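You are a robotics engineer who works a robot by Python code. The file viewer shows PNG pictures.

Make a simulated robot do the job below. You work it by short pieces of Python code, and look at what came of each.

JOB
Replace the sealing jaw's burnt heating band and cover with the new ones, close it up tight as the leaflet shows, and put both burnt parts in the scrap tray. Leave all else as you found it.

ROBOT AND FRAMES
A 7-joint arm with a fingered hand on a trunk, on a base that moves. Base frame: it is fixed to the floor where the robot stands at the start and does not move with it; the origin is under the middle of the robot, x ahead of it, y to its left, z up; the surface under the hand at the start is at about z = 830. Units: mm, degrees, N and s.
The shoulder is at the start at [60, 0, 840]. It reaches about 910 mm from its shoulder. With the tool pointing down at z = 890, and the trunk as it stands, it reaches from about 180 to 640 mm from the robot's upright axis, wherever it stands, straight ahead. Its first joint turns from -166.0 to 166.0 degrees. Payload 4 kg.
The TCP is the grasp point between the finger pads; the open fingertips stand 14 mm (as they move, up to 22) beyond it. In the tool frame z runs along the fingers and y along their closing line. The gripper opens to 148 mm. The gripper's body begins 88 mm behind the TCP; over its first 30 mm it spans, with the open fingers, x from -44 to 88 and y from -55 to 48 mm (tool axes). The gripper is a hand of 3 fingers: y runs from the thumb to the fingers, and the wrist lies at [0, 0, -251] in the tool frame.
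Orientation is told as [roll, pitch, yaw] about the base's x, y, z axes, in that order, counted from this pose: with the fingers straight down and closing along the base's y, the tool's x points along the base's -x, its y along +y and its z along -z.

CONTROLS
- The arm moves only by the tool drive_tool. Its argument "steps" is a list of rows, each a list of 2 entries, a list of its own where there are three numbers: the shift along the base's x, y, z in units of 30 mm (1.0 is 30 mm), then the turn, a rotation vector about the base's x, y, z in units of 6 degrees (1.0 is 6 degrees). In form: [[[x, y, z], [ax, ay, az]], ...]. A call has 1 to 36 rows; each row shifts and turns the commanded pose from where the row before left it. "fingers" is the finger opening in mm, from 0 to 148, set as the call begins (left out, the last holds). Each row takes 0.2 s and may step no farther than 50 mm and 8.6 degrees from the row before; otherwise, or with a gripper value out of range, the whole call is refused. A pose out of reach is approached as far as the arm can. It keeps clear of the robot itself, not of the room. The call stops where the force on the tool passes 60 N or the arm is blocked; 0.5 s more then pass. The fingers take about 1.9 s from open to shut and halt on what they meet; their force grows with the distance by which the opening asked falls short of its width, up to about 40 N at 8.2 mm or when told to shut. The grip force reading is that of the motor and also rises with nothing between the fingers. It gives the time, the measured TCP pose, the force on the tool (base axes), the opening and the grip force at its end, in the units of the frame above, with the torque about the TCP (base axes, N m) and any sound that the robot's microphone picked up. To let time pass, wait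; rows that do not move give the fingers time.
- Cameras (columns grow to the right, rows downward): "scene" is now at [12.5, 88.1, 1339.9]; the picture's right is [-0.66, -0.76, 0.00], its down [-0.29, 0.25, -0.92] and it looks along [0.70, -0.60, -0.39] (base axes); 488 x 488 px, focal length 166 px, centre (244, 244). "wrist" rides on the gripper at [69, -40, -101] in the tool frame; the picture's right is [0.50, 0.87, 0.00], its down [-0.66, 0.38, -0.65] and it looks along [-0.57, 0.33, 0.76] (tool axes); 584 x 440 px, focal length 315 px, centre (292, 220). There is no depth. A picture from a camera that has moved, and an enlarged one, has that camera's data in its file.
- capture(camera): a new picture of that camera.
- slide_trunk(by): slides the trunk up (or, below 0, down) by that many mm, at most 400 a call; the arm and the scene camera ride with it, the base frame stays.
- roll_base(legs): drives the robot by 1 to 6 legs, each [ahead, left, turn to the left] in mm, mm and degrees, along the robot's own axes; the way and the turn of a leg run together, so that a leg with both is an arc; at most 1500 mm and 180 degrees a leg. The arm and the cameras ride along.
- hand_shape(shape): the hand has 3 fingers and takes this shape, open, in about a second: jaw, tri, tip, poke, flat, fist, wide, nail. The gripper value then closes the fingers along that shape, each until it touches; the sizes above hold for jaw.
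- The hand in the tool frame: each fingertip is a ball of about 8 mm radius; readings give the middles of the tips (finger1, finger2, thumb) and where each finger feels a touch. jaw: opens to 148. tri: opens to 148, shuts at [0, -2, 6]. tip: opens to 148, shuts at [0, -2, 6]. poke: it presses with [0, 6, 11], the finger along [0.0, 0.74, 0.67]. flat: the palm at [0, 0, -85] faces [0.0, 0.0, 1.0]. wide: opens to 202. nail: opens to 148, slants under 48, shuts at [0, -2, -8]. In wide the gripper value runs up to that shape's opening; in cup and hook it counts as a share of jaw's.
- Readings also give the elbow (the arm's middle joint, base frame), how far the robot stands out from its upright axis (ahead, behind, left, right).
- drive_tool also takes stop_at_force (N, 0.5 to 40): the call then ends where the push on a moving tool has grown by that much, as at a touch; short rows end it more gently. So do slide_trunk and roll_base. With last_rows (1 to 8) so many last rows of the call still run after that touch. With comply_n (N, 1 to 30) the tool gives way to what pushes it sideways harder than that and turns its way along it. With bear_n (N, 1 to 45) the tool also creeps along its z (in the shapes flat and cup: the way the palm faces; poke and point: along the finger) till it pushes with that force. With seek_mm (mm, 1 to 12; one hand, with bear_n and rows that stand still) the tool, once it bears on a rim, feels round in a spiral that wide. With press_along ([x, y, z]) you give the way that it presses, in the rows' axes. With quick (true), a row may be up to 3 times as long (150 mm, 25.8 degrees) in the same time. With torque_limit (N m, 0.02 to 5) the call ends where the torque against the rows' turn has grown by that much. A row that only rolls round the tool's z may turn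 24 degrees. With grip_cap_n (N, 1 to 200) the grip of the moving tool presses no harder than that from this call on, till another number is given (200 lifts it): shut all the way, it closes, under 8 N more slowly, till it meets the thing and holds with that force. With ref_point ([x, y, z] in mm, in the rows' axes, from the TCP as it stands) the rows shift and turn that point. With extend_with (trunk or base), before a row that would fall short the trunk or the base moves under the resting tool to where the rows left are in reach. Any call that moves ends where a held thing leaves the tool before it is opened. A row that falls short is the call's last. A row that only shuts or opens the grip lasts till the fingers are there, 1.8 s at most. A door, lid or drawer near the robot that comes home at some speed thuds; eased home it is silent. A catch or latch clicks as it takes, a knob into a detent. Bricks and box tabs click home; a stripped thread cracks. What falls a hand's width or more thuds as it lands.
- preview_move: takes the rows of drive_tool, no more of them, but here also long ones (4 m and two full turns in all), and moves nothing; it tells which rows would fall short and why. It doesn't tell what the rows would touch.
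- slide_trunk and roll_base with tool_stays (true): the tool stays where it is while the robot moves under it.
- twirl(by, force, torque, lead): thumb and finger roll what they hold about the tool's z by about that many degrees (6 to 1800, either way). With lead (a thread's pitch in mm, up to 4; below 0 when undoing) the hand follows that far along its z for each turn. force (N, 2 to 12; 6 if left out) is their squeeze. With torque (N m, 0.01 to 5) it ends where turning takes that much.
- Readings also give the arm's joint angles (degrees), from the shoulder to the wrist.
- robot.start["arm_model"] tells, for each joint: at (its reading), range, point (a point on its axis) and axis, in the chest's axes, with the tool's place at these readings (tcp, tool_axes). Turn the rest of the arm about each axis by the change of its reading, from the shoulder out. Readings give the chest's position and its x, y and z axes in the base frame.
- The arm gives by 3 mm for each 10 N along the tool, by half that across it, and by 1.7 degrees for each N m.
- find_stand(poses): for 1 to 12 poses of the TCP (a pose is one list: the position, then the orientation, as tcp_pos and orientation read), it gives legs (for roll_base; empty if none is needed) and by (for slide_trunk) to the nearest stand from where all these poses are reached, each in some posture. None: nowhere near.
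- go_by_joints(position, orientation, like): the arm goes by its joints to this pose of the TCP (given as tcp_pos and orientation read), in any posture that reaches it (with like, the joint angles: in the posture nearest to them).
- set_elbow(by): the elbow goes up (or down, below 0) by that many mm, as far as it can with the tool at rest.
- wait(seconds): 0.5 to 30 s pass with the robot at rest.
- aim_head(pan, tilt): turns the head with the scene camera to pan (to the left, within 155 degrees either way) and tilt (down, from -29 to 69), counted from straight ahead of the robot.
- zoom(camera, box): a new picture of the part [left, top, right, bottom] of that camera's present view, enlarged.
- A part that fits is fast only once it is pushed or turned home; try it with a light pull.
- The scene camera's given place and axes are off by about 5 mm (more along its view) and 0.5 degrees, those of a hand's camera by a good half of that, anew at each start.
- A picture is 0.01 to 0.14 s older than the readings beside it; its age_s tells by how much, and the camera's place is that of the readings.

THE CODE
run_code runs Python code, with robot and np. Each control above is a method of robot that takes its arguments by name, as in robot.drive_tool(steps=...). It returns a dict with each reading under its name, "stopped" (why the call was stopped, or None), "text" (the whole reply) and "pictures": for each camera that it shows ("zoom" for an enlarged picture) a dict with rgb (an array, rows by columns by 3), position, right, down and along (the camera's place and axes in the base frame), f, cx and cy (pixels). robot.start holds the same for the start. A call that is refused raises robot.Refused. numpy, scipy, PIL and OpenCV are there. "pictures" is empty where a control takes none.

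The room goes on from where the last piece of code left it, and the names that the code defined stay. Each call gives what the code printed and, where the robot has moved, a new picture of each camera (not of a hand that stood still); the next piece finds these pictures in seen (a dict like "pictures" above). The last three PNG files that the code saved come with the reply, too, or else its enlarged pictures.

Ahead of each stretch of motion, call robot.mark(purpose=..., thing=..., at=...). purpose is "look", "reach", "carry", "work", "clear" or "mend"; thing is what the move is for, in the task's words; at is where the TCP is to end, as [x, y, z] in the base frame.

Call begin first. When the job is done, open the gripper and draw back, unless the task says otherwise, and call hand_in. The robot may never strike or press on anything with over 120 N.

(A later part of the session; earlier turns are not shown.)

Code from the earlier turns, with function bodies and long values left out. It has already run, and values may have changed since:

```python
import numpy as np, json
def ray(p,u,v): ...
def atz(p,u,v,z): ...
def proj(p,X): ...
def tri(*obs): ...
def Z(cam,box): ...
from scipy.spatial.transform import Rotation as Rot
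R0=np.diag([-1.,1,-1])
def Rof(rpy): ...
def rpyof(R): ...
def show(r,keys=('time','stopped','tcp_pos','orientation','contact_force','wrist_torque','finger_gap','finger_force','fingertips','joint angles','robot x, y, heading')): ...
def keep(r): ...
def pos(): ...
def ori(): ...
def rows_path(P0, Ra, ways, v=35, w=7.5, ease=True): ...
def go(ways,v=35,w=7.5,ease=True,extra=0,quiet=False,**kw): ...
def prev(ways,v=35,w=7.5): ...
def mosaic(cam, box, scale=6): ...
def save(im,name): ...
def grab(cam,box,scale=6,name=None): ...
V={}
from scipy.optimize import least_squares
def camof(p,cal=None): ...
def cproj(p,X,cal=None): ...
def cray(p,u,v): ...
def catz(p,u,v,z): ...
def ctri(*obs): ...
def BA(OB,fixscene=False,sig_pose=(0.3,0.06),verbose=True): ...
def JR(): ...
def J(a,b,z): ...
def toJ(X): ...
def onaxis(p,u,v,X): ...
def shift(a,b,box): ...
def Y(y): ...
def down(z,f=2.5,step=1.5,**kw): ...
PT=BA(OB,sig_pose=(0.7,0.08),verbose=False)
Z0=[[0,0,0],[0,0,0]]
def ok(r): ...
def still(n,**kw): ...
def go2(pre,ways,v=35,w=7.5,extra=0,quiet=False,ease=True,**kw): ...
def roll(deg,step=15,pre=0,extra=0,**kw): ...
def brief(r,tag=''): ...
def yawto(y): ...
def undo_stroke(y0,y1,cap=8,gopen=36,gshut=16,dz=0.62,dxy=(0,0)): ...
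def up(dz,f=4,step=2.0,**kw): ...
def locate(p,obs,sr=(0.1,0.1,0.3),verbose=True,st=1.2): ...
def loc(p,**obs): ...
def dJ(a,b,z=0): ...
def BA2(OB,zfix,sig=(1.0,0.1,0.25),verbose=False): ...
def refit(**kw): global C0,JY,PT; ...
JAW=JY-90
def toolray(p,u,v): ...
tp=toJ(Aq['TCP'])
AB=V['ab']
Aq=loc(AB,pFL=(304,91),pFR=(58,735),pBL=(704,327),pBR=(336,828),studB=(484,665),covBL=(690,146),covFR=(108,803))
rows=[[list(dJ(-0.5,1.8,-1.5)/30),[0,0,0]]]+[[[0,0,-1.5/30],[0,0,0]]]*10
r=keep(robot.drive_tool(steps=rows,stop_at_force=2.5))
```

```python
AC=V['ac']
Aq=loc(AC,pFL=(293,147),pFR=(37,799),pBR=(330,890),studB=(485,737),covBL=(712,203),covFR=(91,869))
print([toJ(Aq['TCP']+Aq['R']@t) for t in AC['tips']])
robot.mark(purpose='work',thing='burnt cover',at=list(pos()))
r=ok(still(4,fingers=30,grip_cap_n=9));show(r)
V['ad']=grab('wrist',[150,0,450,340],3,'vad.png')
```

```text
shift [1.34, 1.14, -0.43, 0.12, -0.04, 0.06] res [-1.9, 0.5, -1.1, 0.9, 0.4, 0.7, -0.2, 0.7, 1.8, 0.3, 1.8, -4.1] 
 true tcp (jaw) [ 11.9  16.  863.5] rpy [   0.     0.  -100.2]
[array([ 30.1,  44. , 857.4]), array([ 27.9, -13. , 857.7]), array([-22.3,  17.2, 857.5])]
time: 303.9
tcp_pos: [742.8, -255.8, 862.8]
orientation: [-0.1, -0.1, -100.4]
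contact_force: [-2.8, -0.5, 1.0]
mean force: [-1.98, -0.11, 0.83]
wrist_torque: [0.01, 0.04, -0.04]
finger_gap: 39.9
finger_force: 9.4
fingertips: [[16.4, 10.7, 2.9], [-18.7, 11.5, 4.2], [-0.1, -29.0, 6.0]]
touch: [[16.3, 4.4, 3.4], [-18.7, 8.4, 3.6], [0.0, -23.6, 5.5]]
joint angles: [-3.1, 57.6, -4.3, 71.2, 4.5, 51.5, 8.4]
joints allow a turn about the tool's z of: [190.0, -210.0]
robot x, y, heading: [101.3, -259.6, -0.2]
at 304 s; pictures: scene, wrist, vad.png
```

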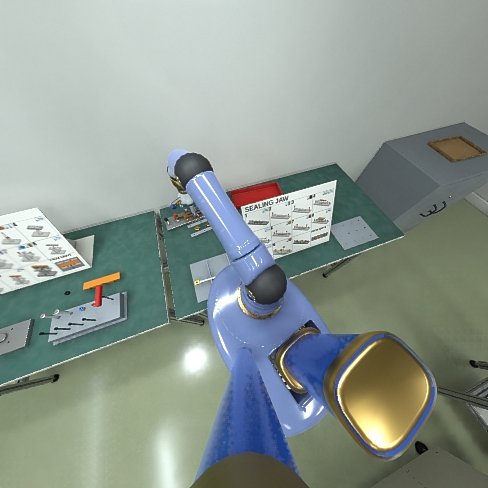

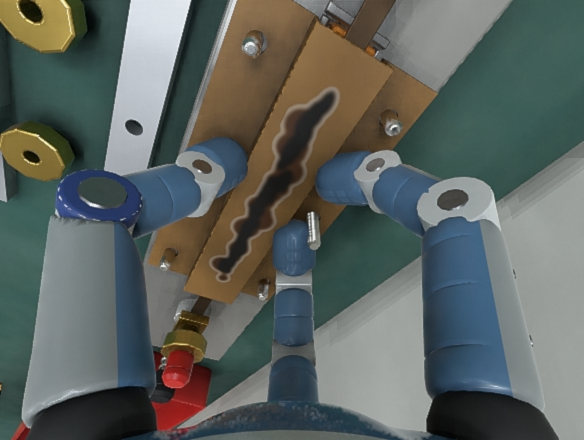

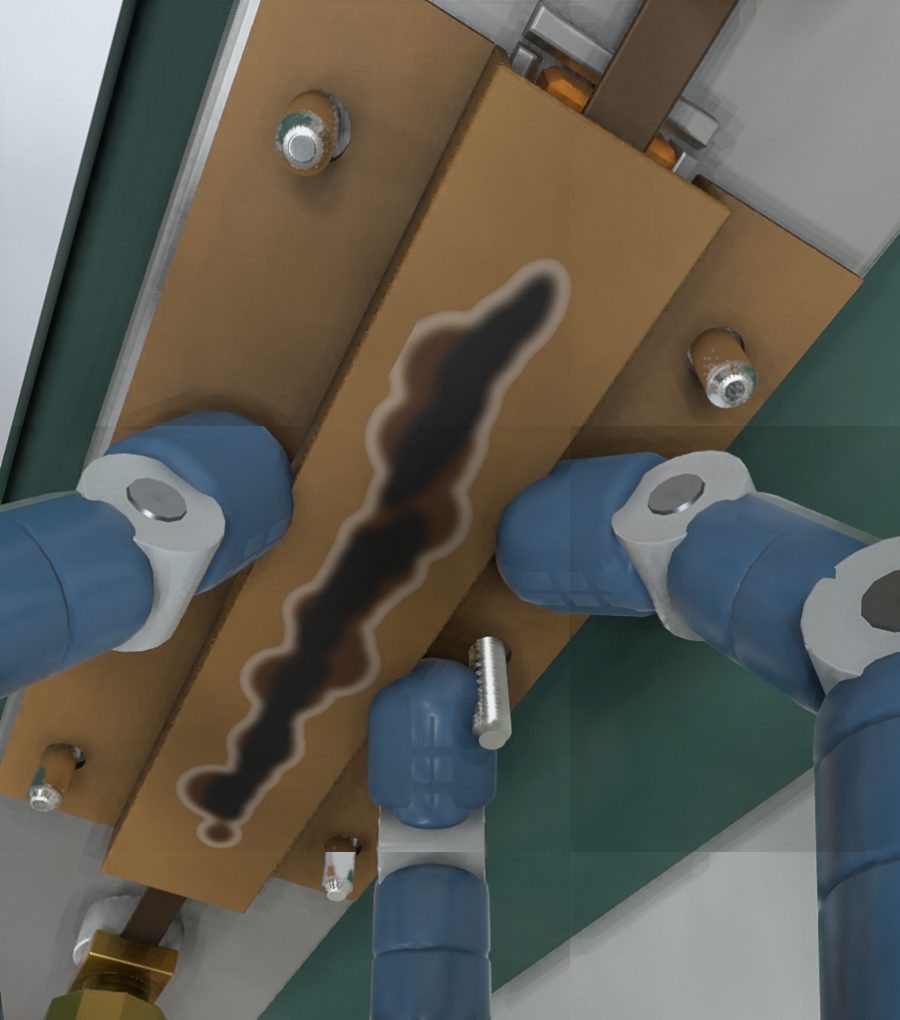

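```python
robot.mark(purpose='carry',thing='burnt cover',at=[690,-560,870])
rows=[[[-0.4/30,0,1/30],[0,0,0]]]+[[[0,0,2/30],[0,0,0]]]*8+[[[0,0,3/30],[0,0,0]]]*4
r=keep(robot.drive_tool(steps=rows,stop_at_force=6));show(r)
V['ae']=grab('wrist',[130,0,470,360],3,'vae.png')
```

```text
time: 306.9
tcp_pos: [742.9, -255.1, 892.1]
orientation: [-0.1, -0.3, -100.4]
contact_force: [-2.9, -1.4, -0.5]
wrist_torque: [-0.02, 0.08, -0.02]
finger_gap: 32.9
finger_force: 8.9
fingertips: [[12.9, 12.7, 3.8], [-11.2, 5.4, 1.1], [0.7, -24.0, 5.1]]
touch: [[13.7, 9.1, 13.2], -, [0.9, -20.9, 8.0]]
joint angles: [-3.2, 54.5, -4.4, 71.5, 4.2, 54.3, 8.5]
joints allow a turn about the tool's z of: [190.0, -210.0]
robot x, y, heading: [101.3, -259.6, -0.2]
at 307 s; pictures: scene, wrist, vae.png
```

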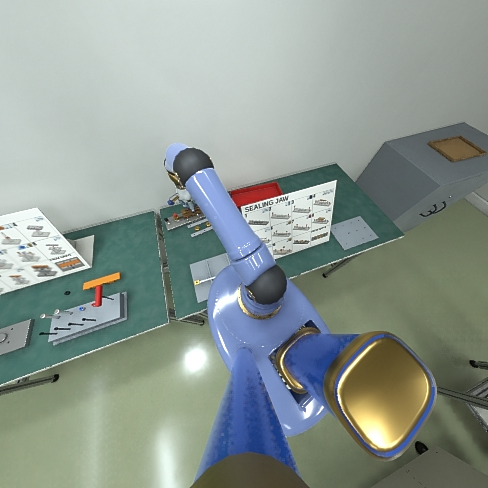

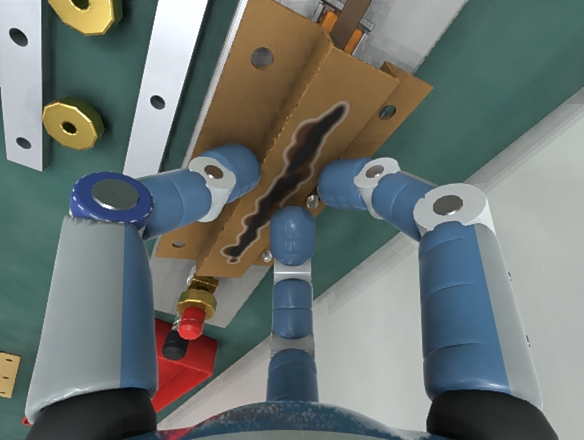

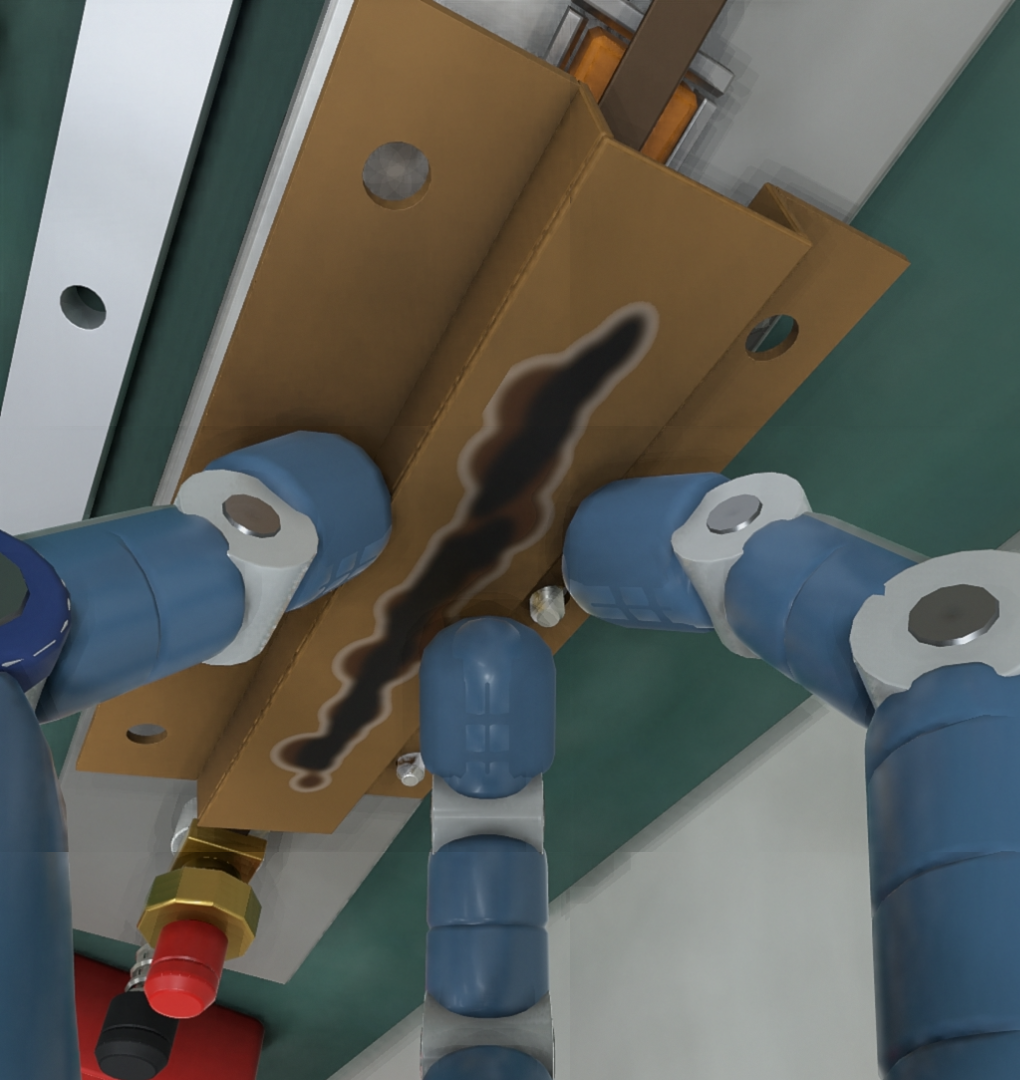

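```python
AE=V['ae']
Aq=loc(AE,pBR=(409,772),studB=(548,611),capR=(180,995),blkR=(131,1057))
CM=dict(tFL=(-14.3,74,12.3),tBL=(14.3,74,12.3),tFR=(-14.3,-74,12.3),tBR=(14.3,-74,12.3),fBL=(37.4,74,2),fFR=(-37.4,-74,2),fFL=(-37.4,74,2),fBR=(37.4,-74,2),
 hFL=(-28,58.1,2),hBL=(28,58.1,2),hFR=(-28,-58.1,2),hBR=(28,-58.1,2),hF=(-28,0,2),hB=(28,0,2))
def pnp(p,model,obs,x0=None,frame='jaw',prior=None):
    def T(x): return Rot.from_euler('xyz',x[3:],degrees=True).as_matrix(),x[:3]
    def W(x,q):
        R,t=T(x);v=R@np.array(q,float)+t;return J(*v)
    def res(x):
        o=np.concatenate([cproj(p,W(x,model[k]))-uv for k,uv in obs.items()])
        return o if prior is None else np.r_[o,prior(x)]
    s=least_squares(res,np.array([0,0,850,0,0,0.] if x0 is None else x0,float))
    print('pose (jaw a,b,z, rot about a,b,z)',s.x.round(2).tolist(),'res',s.fun.round(1).tolist())
    R,t=T(s.x);return s.x,{k:R@np.array(q,float)+t for k,q in model.items()}
x,PP=pnp(Aq,CM,dict(tFL=(609,138),tBL=(812,244),tFR=(199,826),tBR=(333,833),fBL=(911,263),fFR=(76,769),hFL=(396,175),hBL=(772,336),hFR=(146,733)))
for k in PP: print(k,PP[k],end='; ')
print([toJ(Aq['TCP']+Aq['R']@t) for t in AE['tips']])
z=Z('scene',[160,185,220,240]);save(z['rgb'],'s.png')
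```

```text
shift [0.38, -0.16, 1.5, -0.02, -0.01, -0.18] res [1.5, -0.3, -0.2, 0.3, -0.4, 0.3, -0.8, 0.0] 
 true tcp (jaw) [ 10.3  13.7 893.6] rpy [  -0.1   -0.3 -100.6]
pose (jaw a,b,z, rot about a,b,z) [1.82, -0.76, 869.31, 7.85, 16.07, 1.18] res [-1.8, -0.5, 2.1, -0.6, -1.6, -1.3, -2.2, -0.5, -1.6, -1.1, 2.1, 1.0, 0.9, 0.8, 1.3, 1.6, 0.3, 0.6]
tFL [ -7.2  70.7 894.7]; tBL [ 20.3  71.3 886.8]; tFR [ -9.8 -76.  875.3]; tBR [ 17.7 -75.4 867.4]; fBL [ 39.6  73.1 870.6]; fFR [-34.8 -75.1 871.9]; fFL [-32.3  71.6 891.3]; fBR [ 37.  -73.6 851.2]; hFL [-23.5  56.  886.6]; hBL [ 30.3  57.1 871.1]; hFR [-25.5 -59.2 871.3]; hBR [ 28.3 -58.1 855.8]; hF [-24.5  -1.6 879. ]; hB [ 29.3  -0.5 863.5]; [array([ 23.5,  26. , 889.7]), array([ 15.2,   2.2, 892.6]), array([-13.7,  15.3, 888.5])]
at 307 s; pictures: s.png
```

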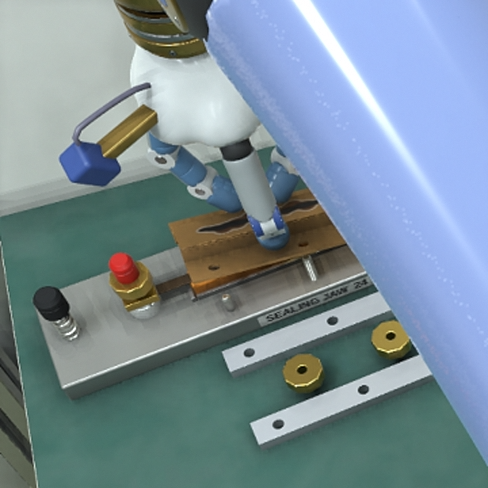

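```python
robot.mark(purpose='mend',thing='burnt cover',at=list(pos()+[-1,0,-22]))
rows=[[list(dJ(-0.6,-0.1,-2)/30),[0,0,0]]]*2+[[[0,0,-2/30],[0,0,0]]]*9
r=keep(robot.drive_tool(steps=rows,stop_at_force=4));show(r)
V['af']=grab('wrist',[130,0,470,360],3,'vaf.png')
```

```text
time: 308.9
tcp_pos: [742.3, -255.9, 881.0]
orientation: [-0.2, -0.3, -100.3]
contact_force: [-3.7, 1.5, -0.4]
wrist_torque: [-0.04, 0.08, -0.06]
finger_gap: 32.5
finger_force: 9.0
fingertips: [[14.6, 13.8, 4.1], [-9.9, 6.4, 0.6], [0.7, -24.0, 5.1]]
touch: [[13.9, 9.6, 12.7], -, [1.4, -19.5, 6.7]]
joint angles: [-3.2, 55.5, -4.3, 71.8, 4.3, 53.2, 8.5]
joints allow a turn about the tool's z of: [190.0, -210.0]
robot x, y, heading: [101.3, -259.6, -0.2]
stopped in row 7: the force on the tool changed by as much as was asked; the commanded pose now lies on the row's line, as far along as the tool got
at 309 s; pictures: scene, wrist, vaf.png
```

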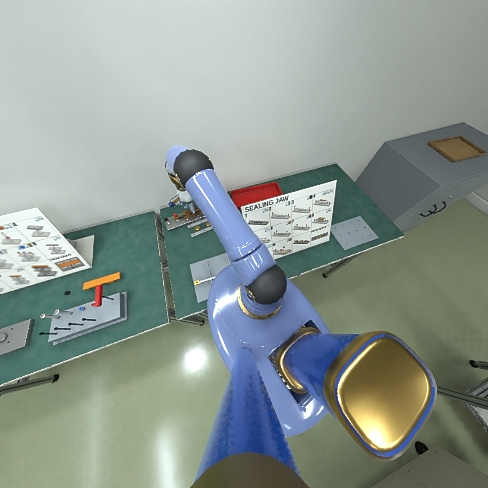

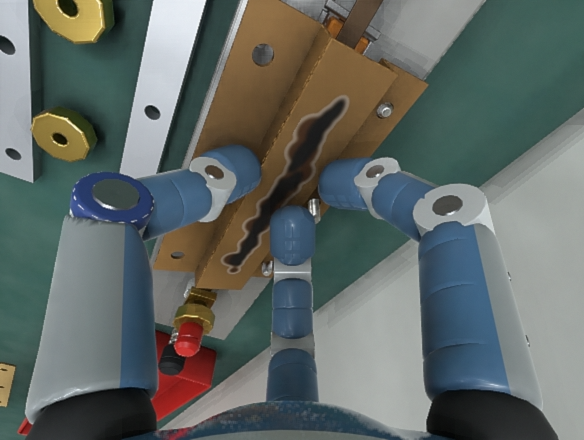

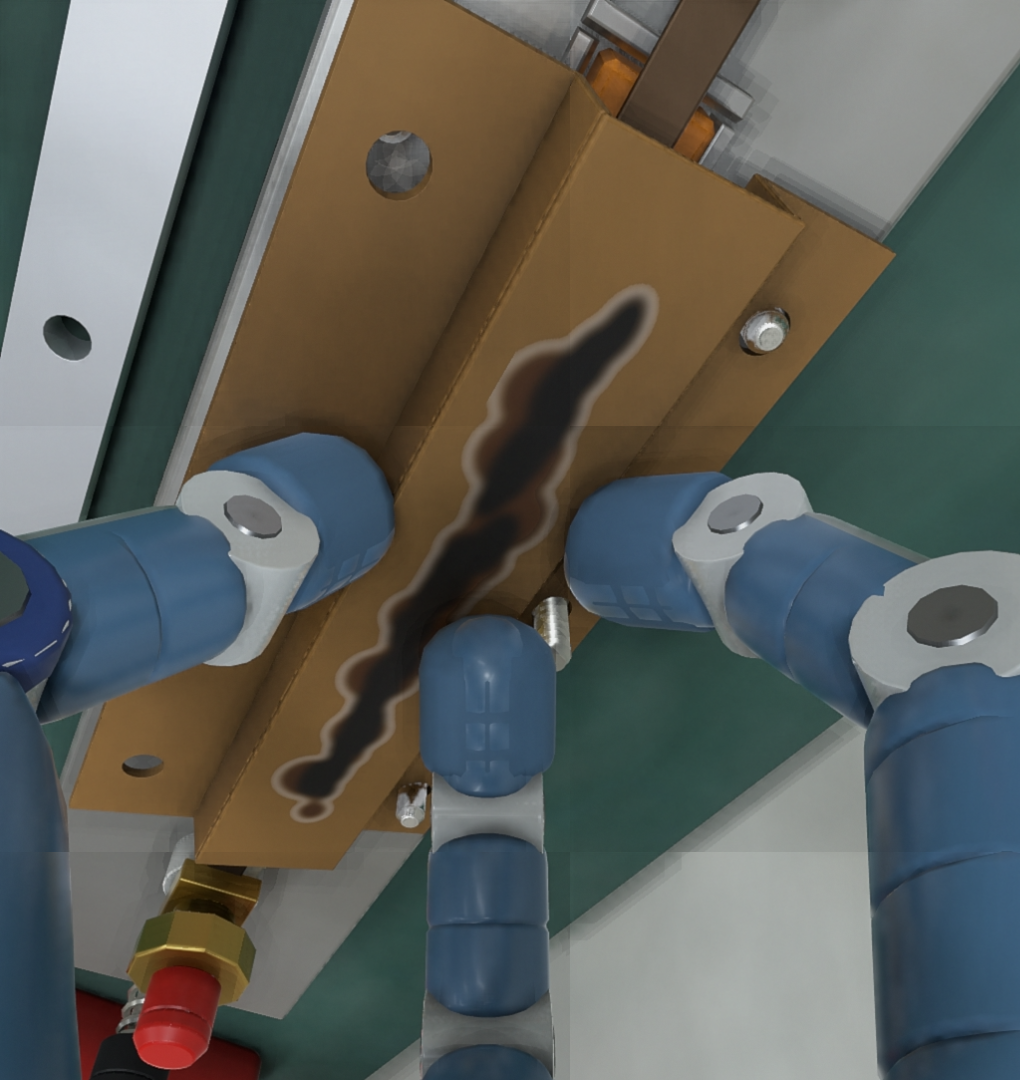

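```python
AF=V['af']
Aq=loc(AF,pBR=(409,818),pBL=(769,338),capR=(170,1046))
x,PP=pnp(Aq,CM,dict(tFL=(611,116),tBL=(806,222),tFR=(196,861),tBR=(335,869),fBL=(896,255),fFR=(69,808),hFL=(398,165),hBL=(765,332),hFR=(143,765)))
for k in PP: print(k,PP[k],end='; ')
print([toJ(Aq['TCP']+Aq['R']@t) for t in AF['tips']])
```

```text
shift [0.84, 0.92, 1.14, -0.03, 0.02, 0.27] res [1.1, -1.7, -0.2, 0.0, -0.4, 1.8] 
 true tcp (jaw) [ 10.1  13.9 882.1] rpy [  -0.2   -0.3 -100. ]
pose (jaw a,b,z, rot about a,b,z) [0.68, -0.13, 860.83, 2.7, 16.11, 0.88] res [-3.0, -1.2, 1.6, 2.1, -0.9, 0.8, -3.0, -0.8, -1.0, -2.1, 2.3, -0.1, 2.4, 0.9, 1.5, -0.4, -0.4, 0.8]
tFL [ -9.8  73.1 880. ]; tBL [ 17.7  73.5 872. ]; tFR [ -9.5 -74.8 873.2]; tBR [ 18.  -74.4 865.3]; fBL [ 37.   74.3 855.7]; fFR [-34.5 -74.7 869.8]; fFL [-34.9  73.2 876.5]; fBR [ 37.3 -73.6 849. ]; hFL [-25.8  57.4 873.1]; hBL [ 28.   58.2 857.6]; hFR [-25.5 -58.7 867.9]; hBR [ 28.3 -57.8 852.3]; hF [-25.7  -0.6 870.5]; hB [ 28.1   0.2 855. ]; [array([ 24.3,  28.1, 877.9]), array([ 16.2,   3.8, 881.6]), array([-13.9,  15.3, 877.1])]
at 309 s; pictures: none, as the robot has not moved
```

```python
rows=[[list(dJ(-1.0,0.2,0)/30),[0,0,0]]]*2+[[list(dJ(-0.2,0,-1.5)/30),[0,0,0]]]*6
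r=keep(robot.drive_tool(steps=rows,stop_at_force=6));show(r)
V['ag']=grab('wrist',[130,0,470,360],3,'vag.png')
```

```text
time: 310.8
tcp_pos: [740.6, -255.2, 880.2]
orientation: [-0.1, -0.3, -100.3]
contact_force: [-0.2, -0.1, 1.9]
wrist_torque: [-0.1, 0.04, -0.06]
finger_gap: 32.3
finger_force: 8.5
fingertips: [[13.1, 14.4, 4.9], [-9.9, 6.4, 0.6], [0.5, -21.8, 4.1]]
touch: [[13.8, 9.7, 14.5], [-10.2, 0.4, 10.3], [1.4, -17.7, 8.5]]
joint angles: [-3.3, 55.3, -4.4, 72.5, 4.3, 52.6, 8.6]
joints allow a turn about the tool's z of: [190.0, -210.0]
robot x, y, heading: [101.3, -259.6, -0.2]
stopped in row 7: the force on the tool changed by as much as was asked; the commanded pose now lies on the row's line, as far along as the tool got
at 311 s; pictures: scene, wrist, vag.png
```

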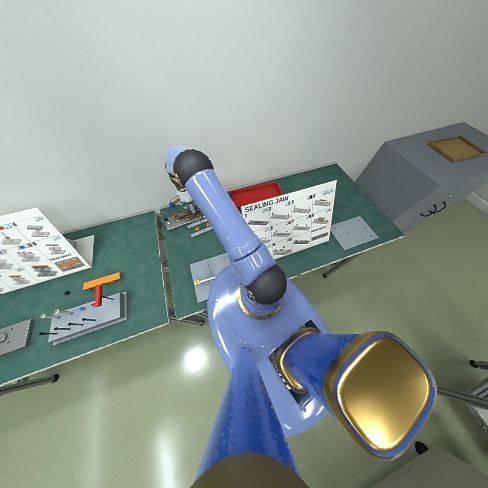

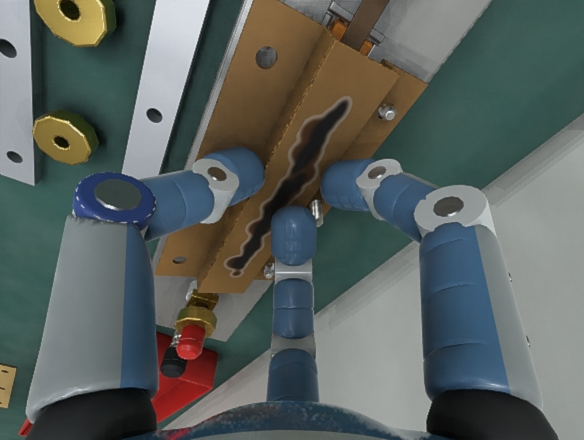

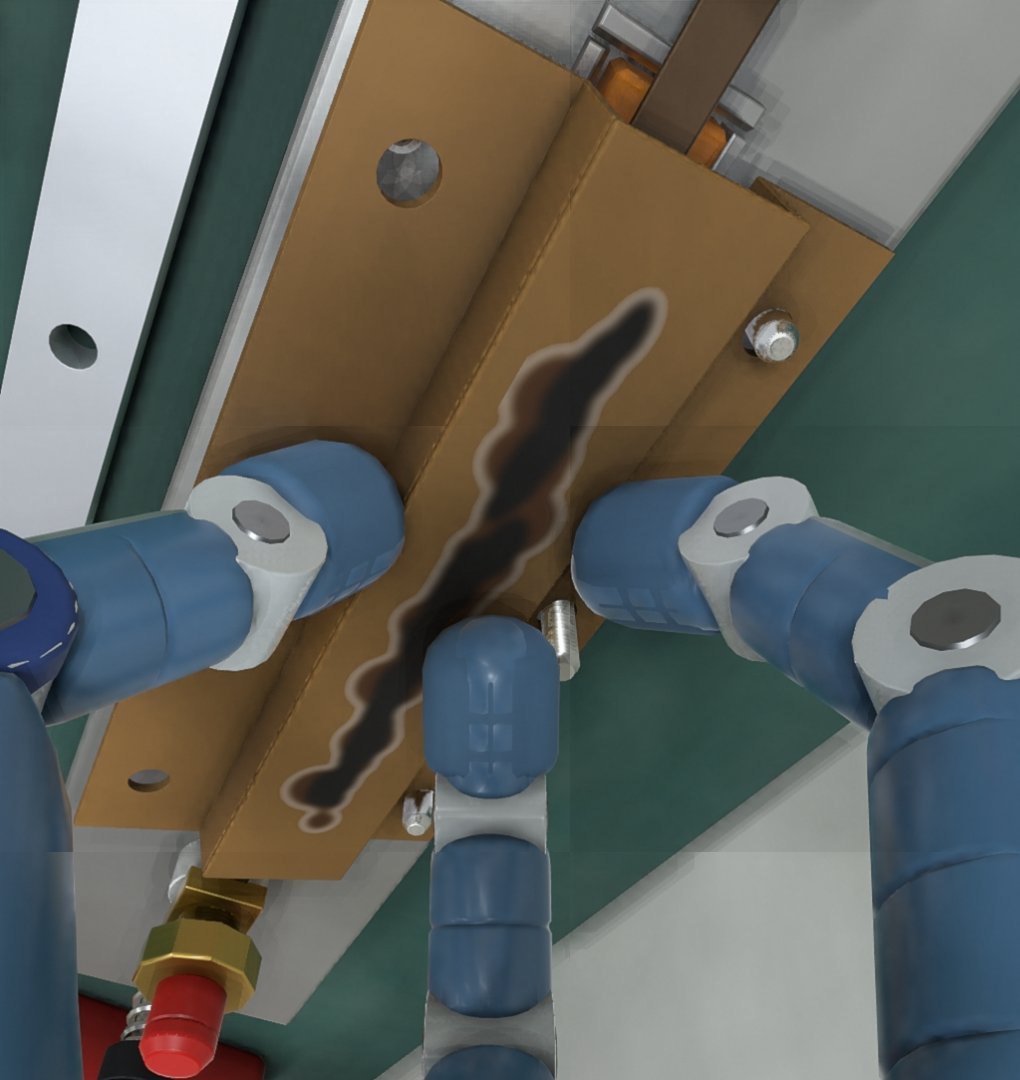

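```python
p=pos()
r=ok(go2(3,[(p+[0,0,12],ori()),(J(0,5,925),Y(JAW))],v=12,fingers=56,quiet=True));brief(r)
V['ah']=grab('wrist',[130,0,470,360],3,'vah.png')
z=Z('scene',[160,185,220,240]);save(z['rgb'],'s.png')
```

```text
314.1 [731.3, -261.4, 923.3] [0.1, 0.1, -98.4] F [-0.1, 0.7, 0.3] T 0.0 gap 55.1 0.1
at 314 s; pictures: scene, wrist, vah.png, s.png
```

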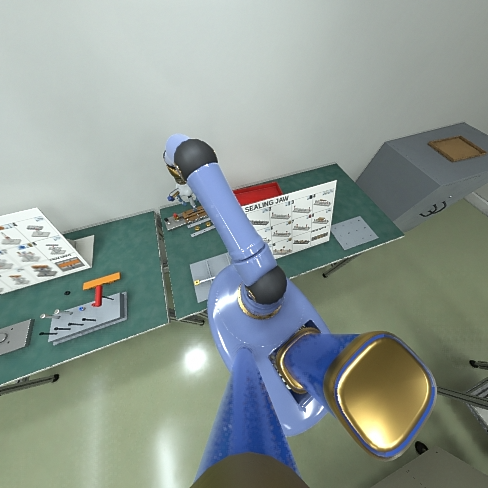

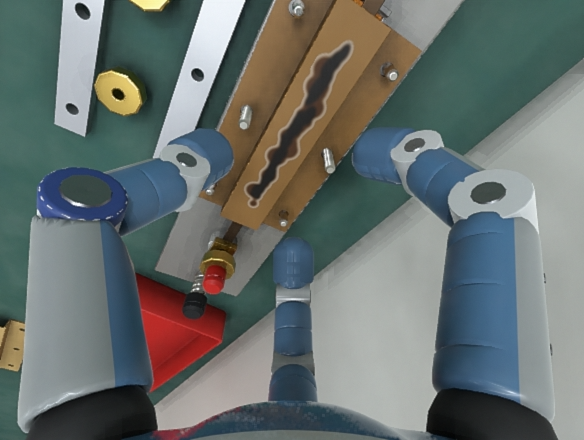

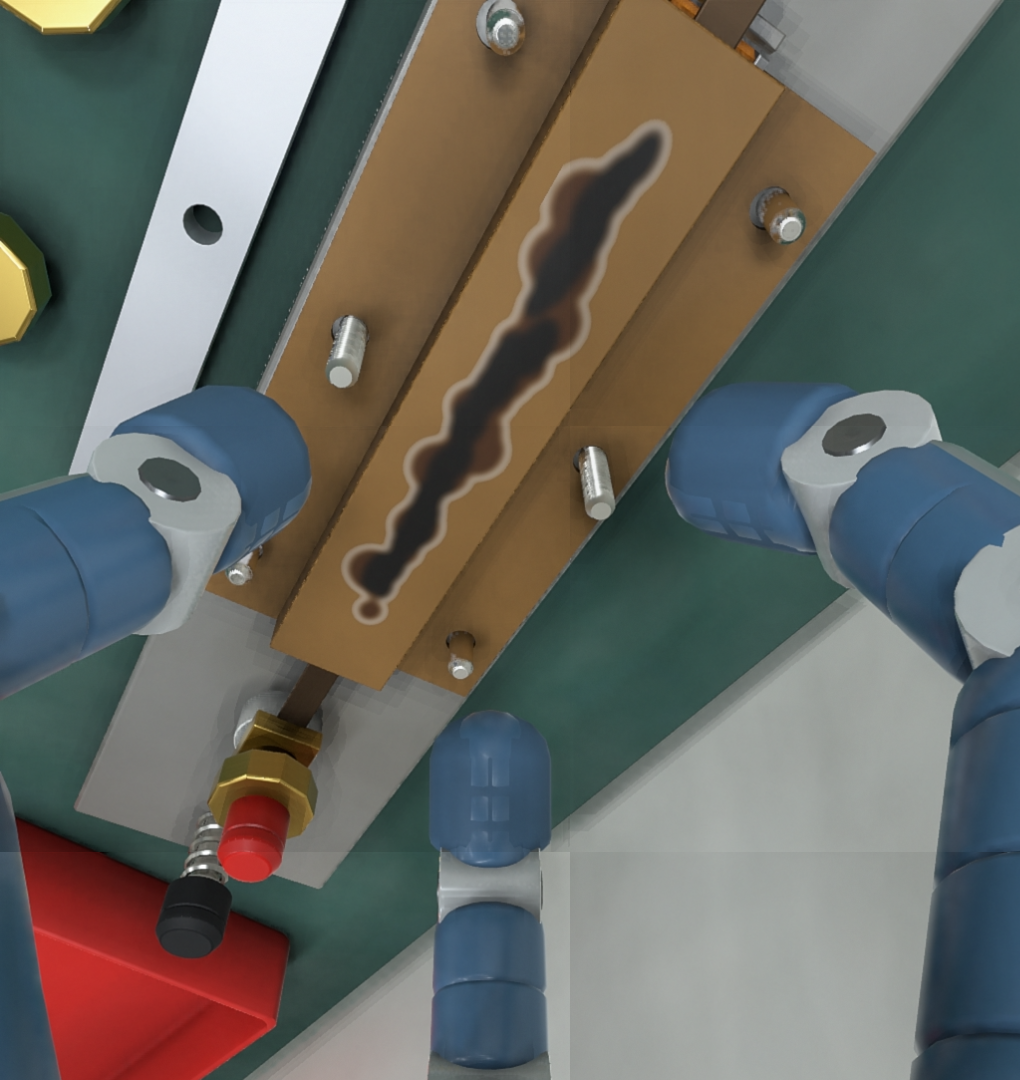

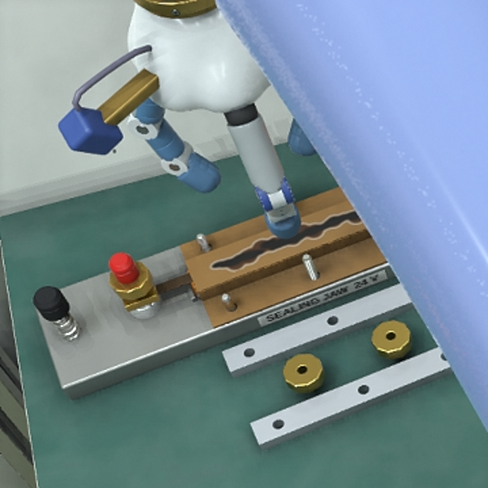

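```python
CMD={'p':pos().copy(),'R':Rof(ori())};LOG=[]
def drive(rows,**kw):
    r=keep(robot.drive_tool(steps=rows,**kw))
    P=[CMD['p'].copy()];Rs=[CMD['R']]
    for s_,w_ in rows:
        P.append(P[-1]+np.array(s_)*30);Rs.append(Rot.from_rotvec(np.radians(np.array(w_)*6)).as_matrix()@Rs[-1])
    if r['stopped'] or kw.get('bear_n') or kw.get('comply_n'):
        if r['stopped'] and 'row\'s line' in r['stopped'] and not kw.get('bear_n'):
            best=None
            for i in range(len(rows)):
                d=P[i+1]-P[i];L=d@d
                if L<1e-9: continue
                s=np.clip((pos()-P[i])@d/L,0,1);q=P[i]+s*d;e_=np.linalg.norm(q-pos())
                if best is None or e_<best[0]: best=(e_,q,Rs[i])
            if best: CMD['p'],CMD['R']=best[1],best[2]
            else: CMD['R']=Rof(ori())
        else: CMD['p'],CMD['R']=pos().copy(),Rof(ori())
    else: CMD['p'],CMD['R']=P[-1],Rs[-1]
    LOG.append((r['time'],P[-1]-P[0],pos()-CMD['p'],rpyof(Rof(ori())@CMD['R'].T@R0)))
    return r
def mv(ways,v=20,w=8,pre=0,extra=0,ease=True,**kw):
    rows=[Z0]*pre+rows_path(CMD['p'],CMD['R'],ways,v,w,ease)+[Z0]*extra
    r=drive(rows,**kw);brief(r);return r
def rel(d,v=6,**kw): return mv([(CMD['p']+np.array(d,float),None)],v=v,**kw)
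def dn(dz,f=2.5,step=1.5,lat=(0,0,0),**kw):
    n=int(np.ceil(abs(dz)/step));rows=[[[0,0,-dz/n/30],[0,0,0]] for _ in range(n)]
    if np.any(lat): rows=[[list(np.array(lat,float)/30),[0,0,0]]]+rows
    r=drive(rows,stop_at_force=f,**kw);show(r);return r
def hold(n,**kw):
    r=drive([Z0]*n,**kw);show(r);return r
def loc(p,**obs):
    q=locate(p,[(PT[k],)+uv for k,uv in obs.items()]);print(' true - cmd (jaw axes)',JR().T@(q['TCP']-CMD['p']));return q
robot.mark(purpose='mend',thing='burnt cover',at=list(J(8.7,11.5,848)))
r=keep(robot.hand_shape(shape='nail'));brief(r)
r=ok(mv([(J(8.7,11.5,905),Y(JAW-1)),(J(8.7,11.5,870),Y(JAW-1))],v=8,fingers=47,extra=1));print(r['fingertips'])
V['ai']=grab('wrist',[130,0,470,360],3,'vai.png')
```

```text
315.0 [731.3, -261.5, 923.1] [0.0, 0.1, -98.4] F [-0.1, 0.0, 0.0] T -0.02 gap 141.9 0.1  
 317.6 [741.4, -258.1, 870.5] [-0.2, 0.0, -99.4] F [0.1, -0.3, 0.3] T 0.01 gap 48.2 0.0  
[[26.9, 15.4, -7.6], [-27.1, 14.7, -8.3], [0.3, -32.0, -7.9]]
at 318 s; pictures: scene, wrist, vai.png
```

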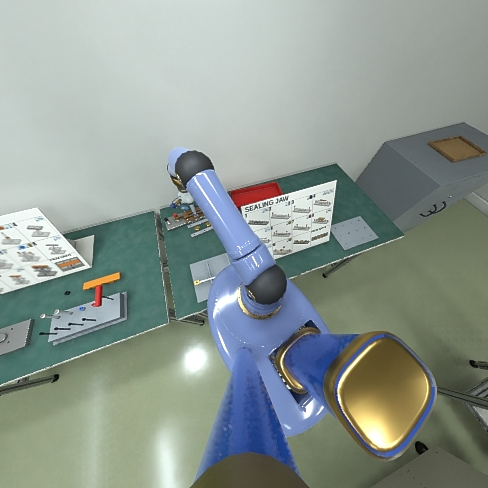

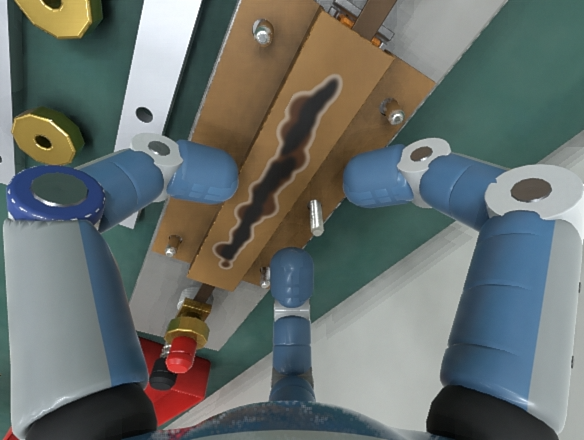

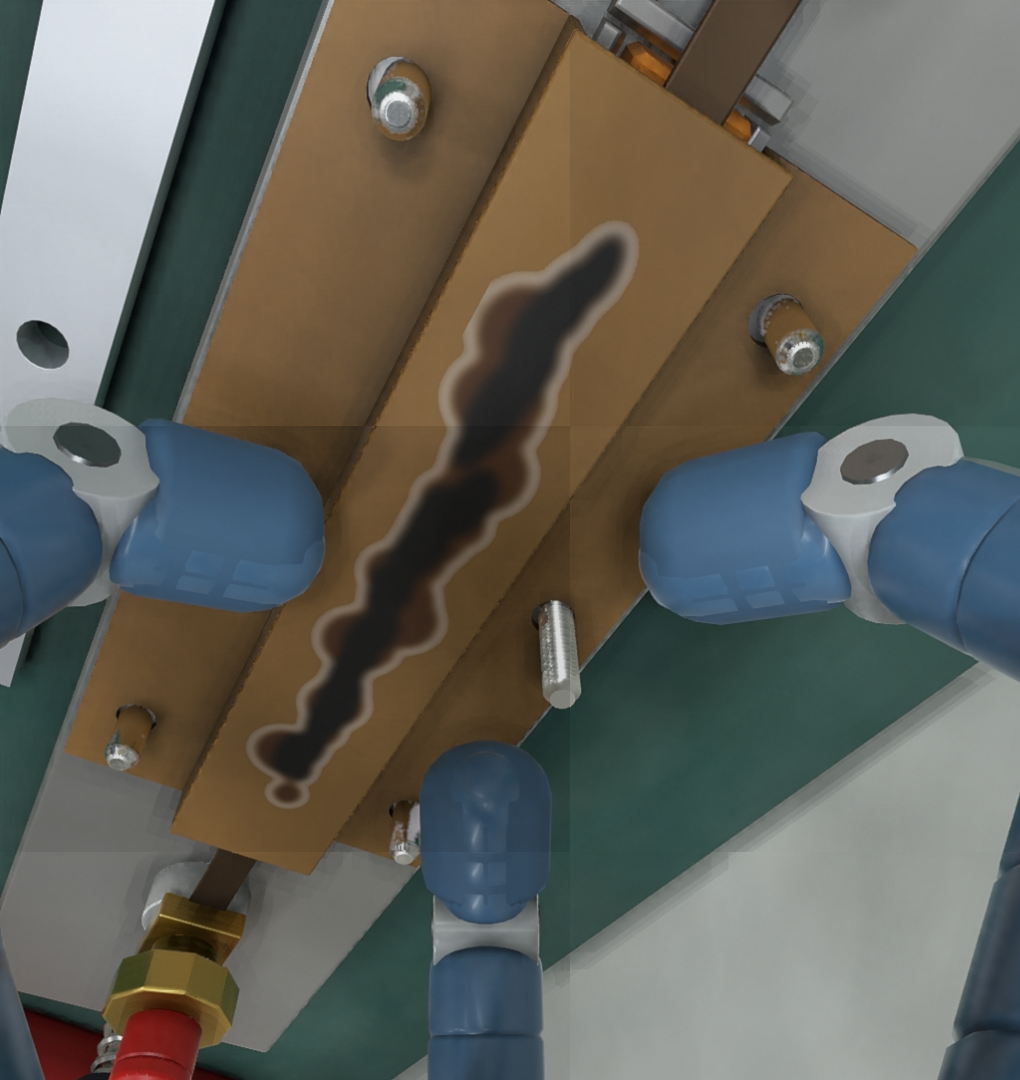

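```python
AI=V['ai']
Aq=loc(AI,pFL=(397,114),pFR=(120,759),pBL=(802,357),pBR=(402,856),studB=(562,700))
print([toJ(Aq['TCP']+Aq['R']@t) for t in AI['tips']])
for nm,e_,pts in [('f1',np.array([.866,.5,0]),[(874,461)]),('th',np.array([0,-1.,0]),[(86,444)])]:
    n_=np.array([e_[1],-e_[0],0]);n_*=np.sign(n_@[69,-40,0])
    for u,v in pts:
        o,d=toolray(AI,u,v);t=(11-o@n_)/(d@n_);X=o+t*d;print(nm,'r',round(X@e_,1),'z',round(X[2],1))
print('hat',toJ(catz(Aq,578,34,857.8)),toJ(catz(Aq,793,178,857.8)),toJ(catz(Aq,171,829,857.8)),toJ(catz(Aq,307,875,857.8)))
```

```text
shift [0.36, 1.41, 0.31, 0.0, 0.02, 0.02] res [0.0, -0.4, -1.3, 0.6, -0.2, 0.7, 1.4, -0.7, 0.4, -0.5] 
 true tcp (jaw) [  9.   12.  870.8] rpy [ -0.2  -0.  -99.4]
 true - cmd (jaw axes) [0.3 0.5 0.8]
[array([ 24.9,  38.6, 878.4]), array([ 23.2, -15.4, 879.1]), array([-23. ,  12.9, 878.8])]
f1 r 49.7 z -20.4
th r 52.3 z -19.5
hat [-14.7  73.3 857.8] [ 13.9  73.5 857.8] [-14.1 -74.3 857.8] [ 14.4 -75.2 857.8]
at 318 s; pictures: none, as the robot has not moved
```

```python
r=dn(27,f=3,step=2)
V['aj']=grab('wrist',[130,0,470,360],3,'vaj.png')
```

```text
time: 320.9
tcp_pos: [741.3, -257.4, 848.0]
orientation: [-0.2, 0.0, -99.4]
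contact_force: [-1.3, -1.7, 2.0]
wrist_torque: [-0.02, -0.03, -0.04]
finger_gap: 48.2
finger_force: 0.1
fingertips: [[26.9, 15.4, -7.6], [-27.1, 14.7, -8.3], [0.3, -32.0, -7.9]]
touch: [[25.1, 13.0, 0.1], [-23.2, 14.4, -0.5], -]
joint angles: [-2.5, 58.8, -3.8, 71.7, 4.3, 49.7, 7.2]
joints allow a turn about the tool's z of: [190.0, -210.0]
robot x, y, heading: [101.3, -259.6, -0.2]
stopped in row 14: the force on the tool changed by as much as was asked; the commanded pose now lies on the row's line, as far along as the tool got
at 321 s; pictures: scene, wrist, vaj.png
```

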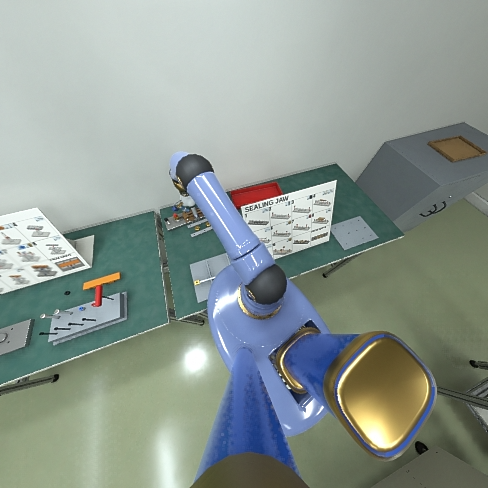

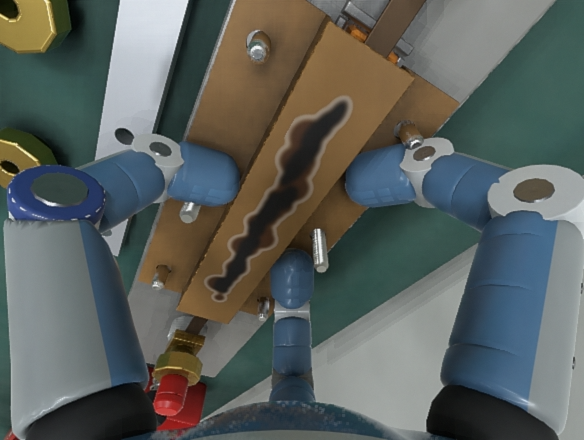

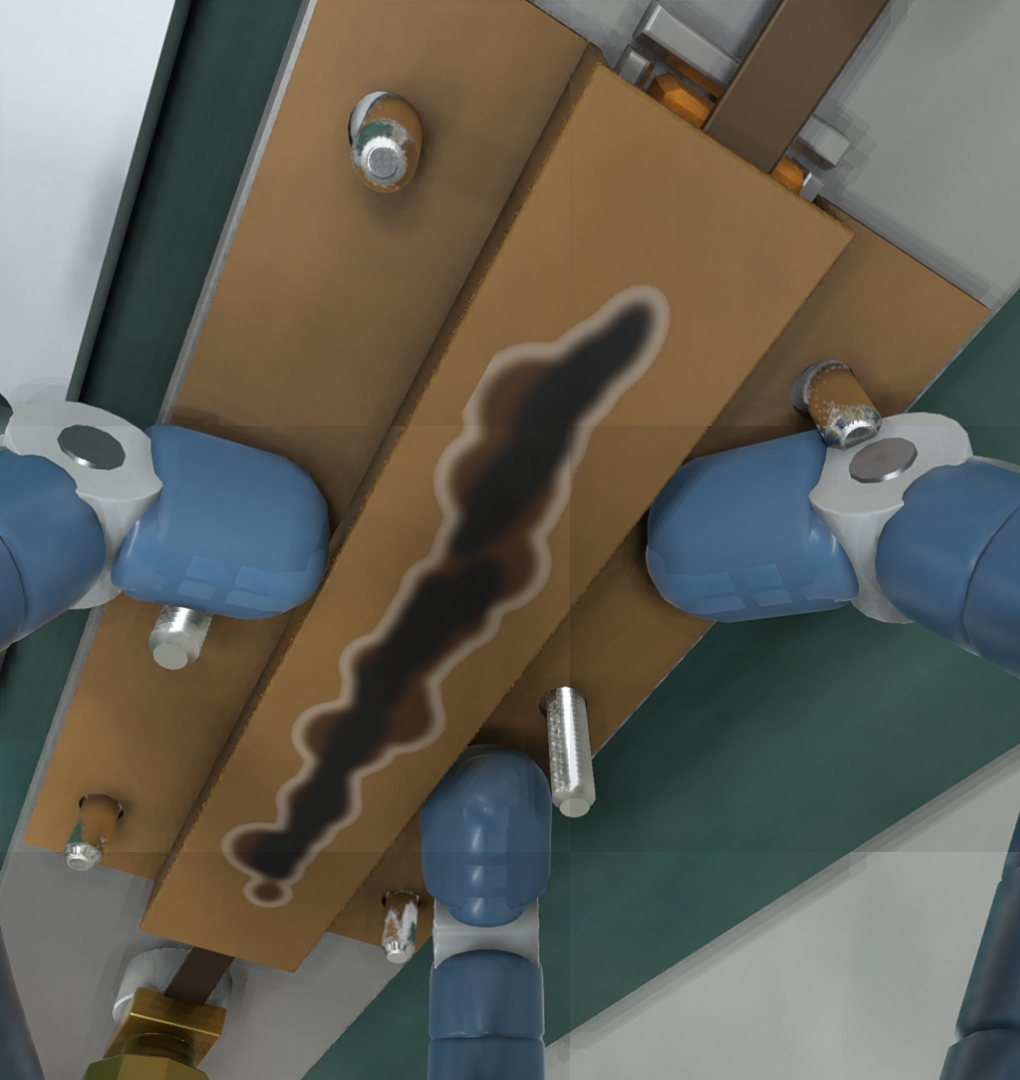

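```python
r=hold(5,fingers=28,grip_cap_n=6,bear_n=3)
V['ak']=grab('wrist',[130,0,470,360],3,'vak.png')
```

```text
time: 322.8
tcp_pos: [741.2, -257.3, 846.4]
orientation: [-0.3, 0.0, -99.2]
contact_force: [-1.0, -2.3, 3.5]
mean force: [-0.83, -0.84, 2.27]
wrist_torque: [0.0, 0.01, 0.02]
finger_gap: 36.2
finger_force: 5.9
fingertips: [[19.7, 13.5, -8.8], [-19.4, 13.2, -9.4], [0.0, -27.8, -8.7]]
touch: [[19.0, 5.7, -7.9], [-18.2, 6.4, -6.4], [0.0, -22.6, -6.0]]
joint angles: [-2.5, 59.0, -3.7, 71.5, 4.2, 49.9, 7.2]
joints allow a turn about the tool's z of: [190.0, -210.0]
robot x, y, heading: [101.3, -259.6, -0.2]
at 323 s; pictures: scene, wrist, vak.png
```

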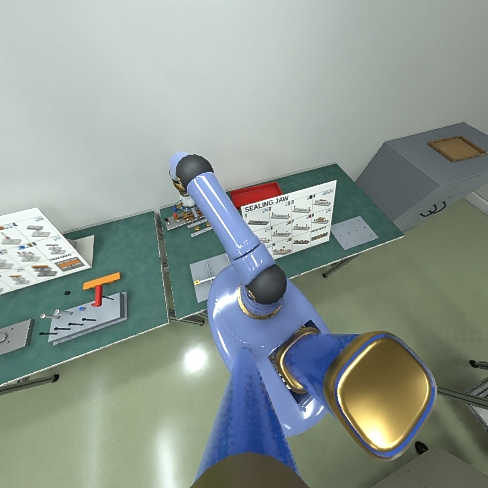

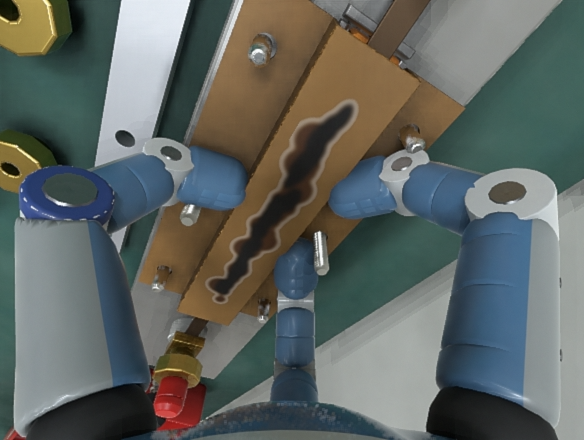

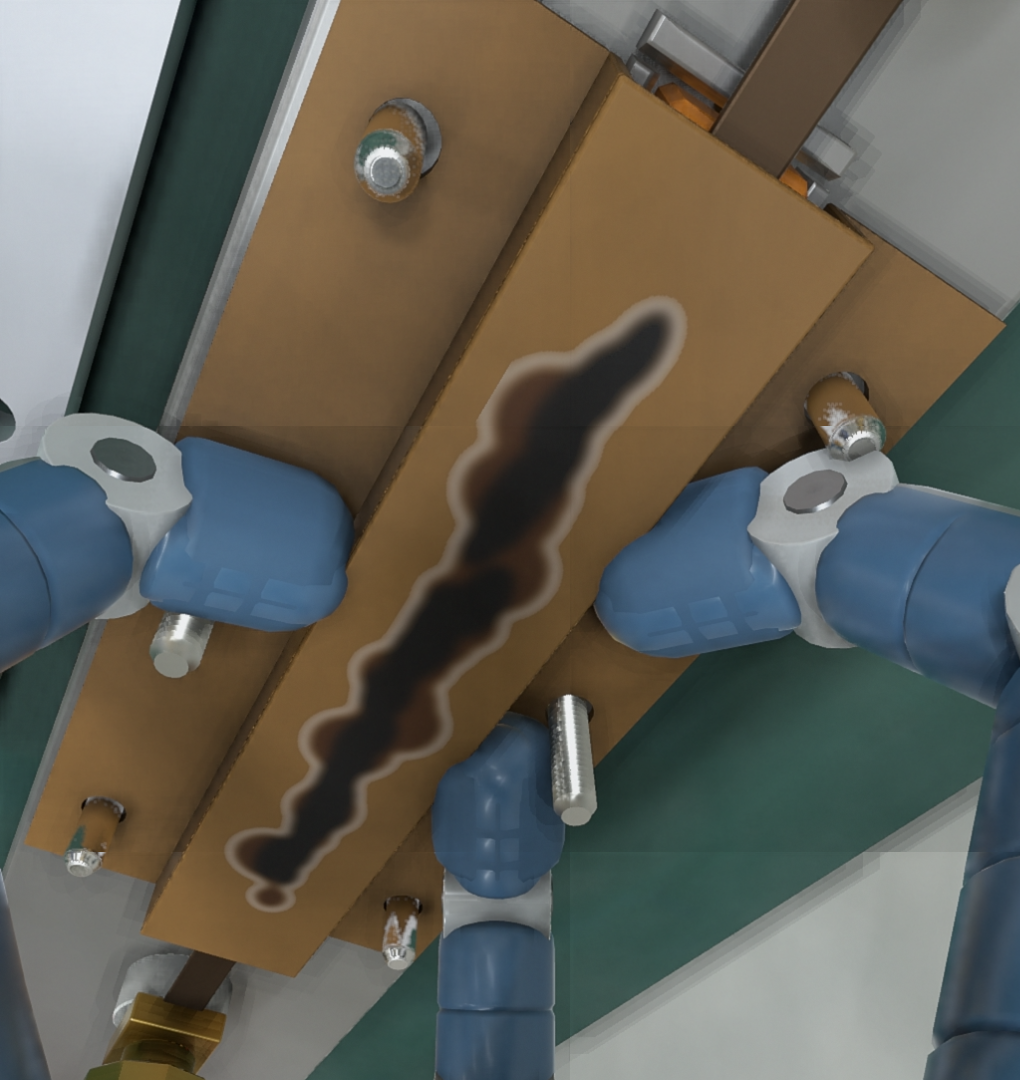

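```python
robot.mark(purpose='carry',thing='burnt cover',at=[690,-560,870])
rows=[[list(dJ(-0.3,-0.3,1.5)/30),[0,0,0]]]+[[[0,0,2/30],[0,0,0]]]*5
r=drive(rows,stop_at_force=7);show(r)
V['al']=grab('wrist',[130,0,470,360],3,'val.png')
```

```text
time: 324.4
tcp_pos: [740.8, -258.6, 858.1]
orientation: [-0.1, 0.1, -99.4]
contact_force: [0.2, -1.0, -1.1]
wrist_torque: [0.01, 0.0, -0.01]
finger_gap: 34.8
finger_force: 5.6
fingertips: [[19.5, 13.1, -9.0], [-18.9, 13.6, -9.0], [-0.3, -27.8, -8.1]]
touch: [[17.6, 5.5, -6.1], [-18.6, 7.6, -6.2], [0.8, -23.0, -8.5]]
joint angles: [-2.6, 57.6, -3.8, 71.9, 4.2, 50.7, 7.3]
joints allow a turn about the tool's z of: [190.0, -210.0]
robot x, y, heading: [101.3, -259.6, -0.2]
at 324 s; pictures: scene, wrist, val.png
```

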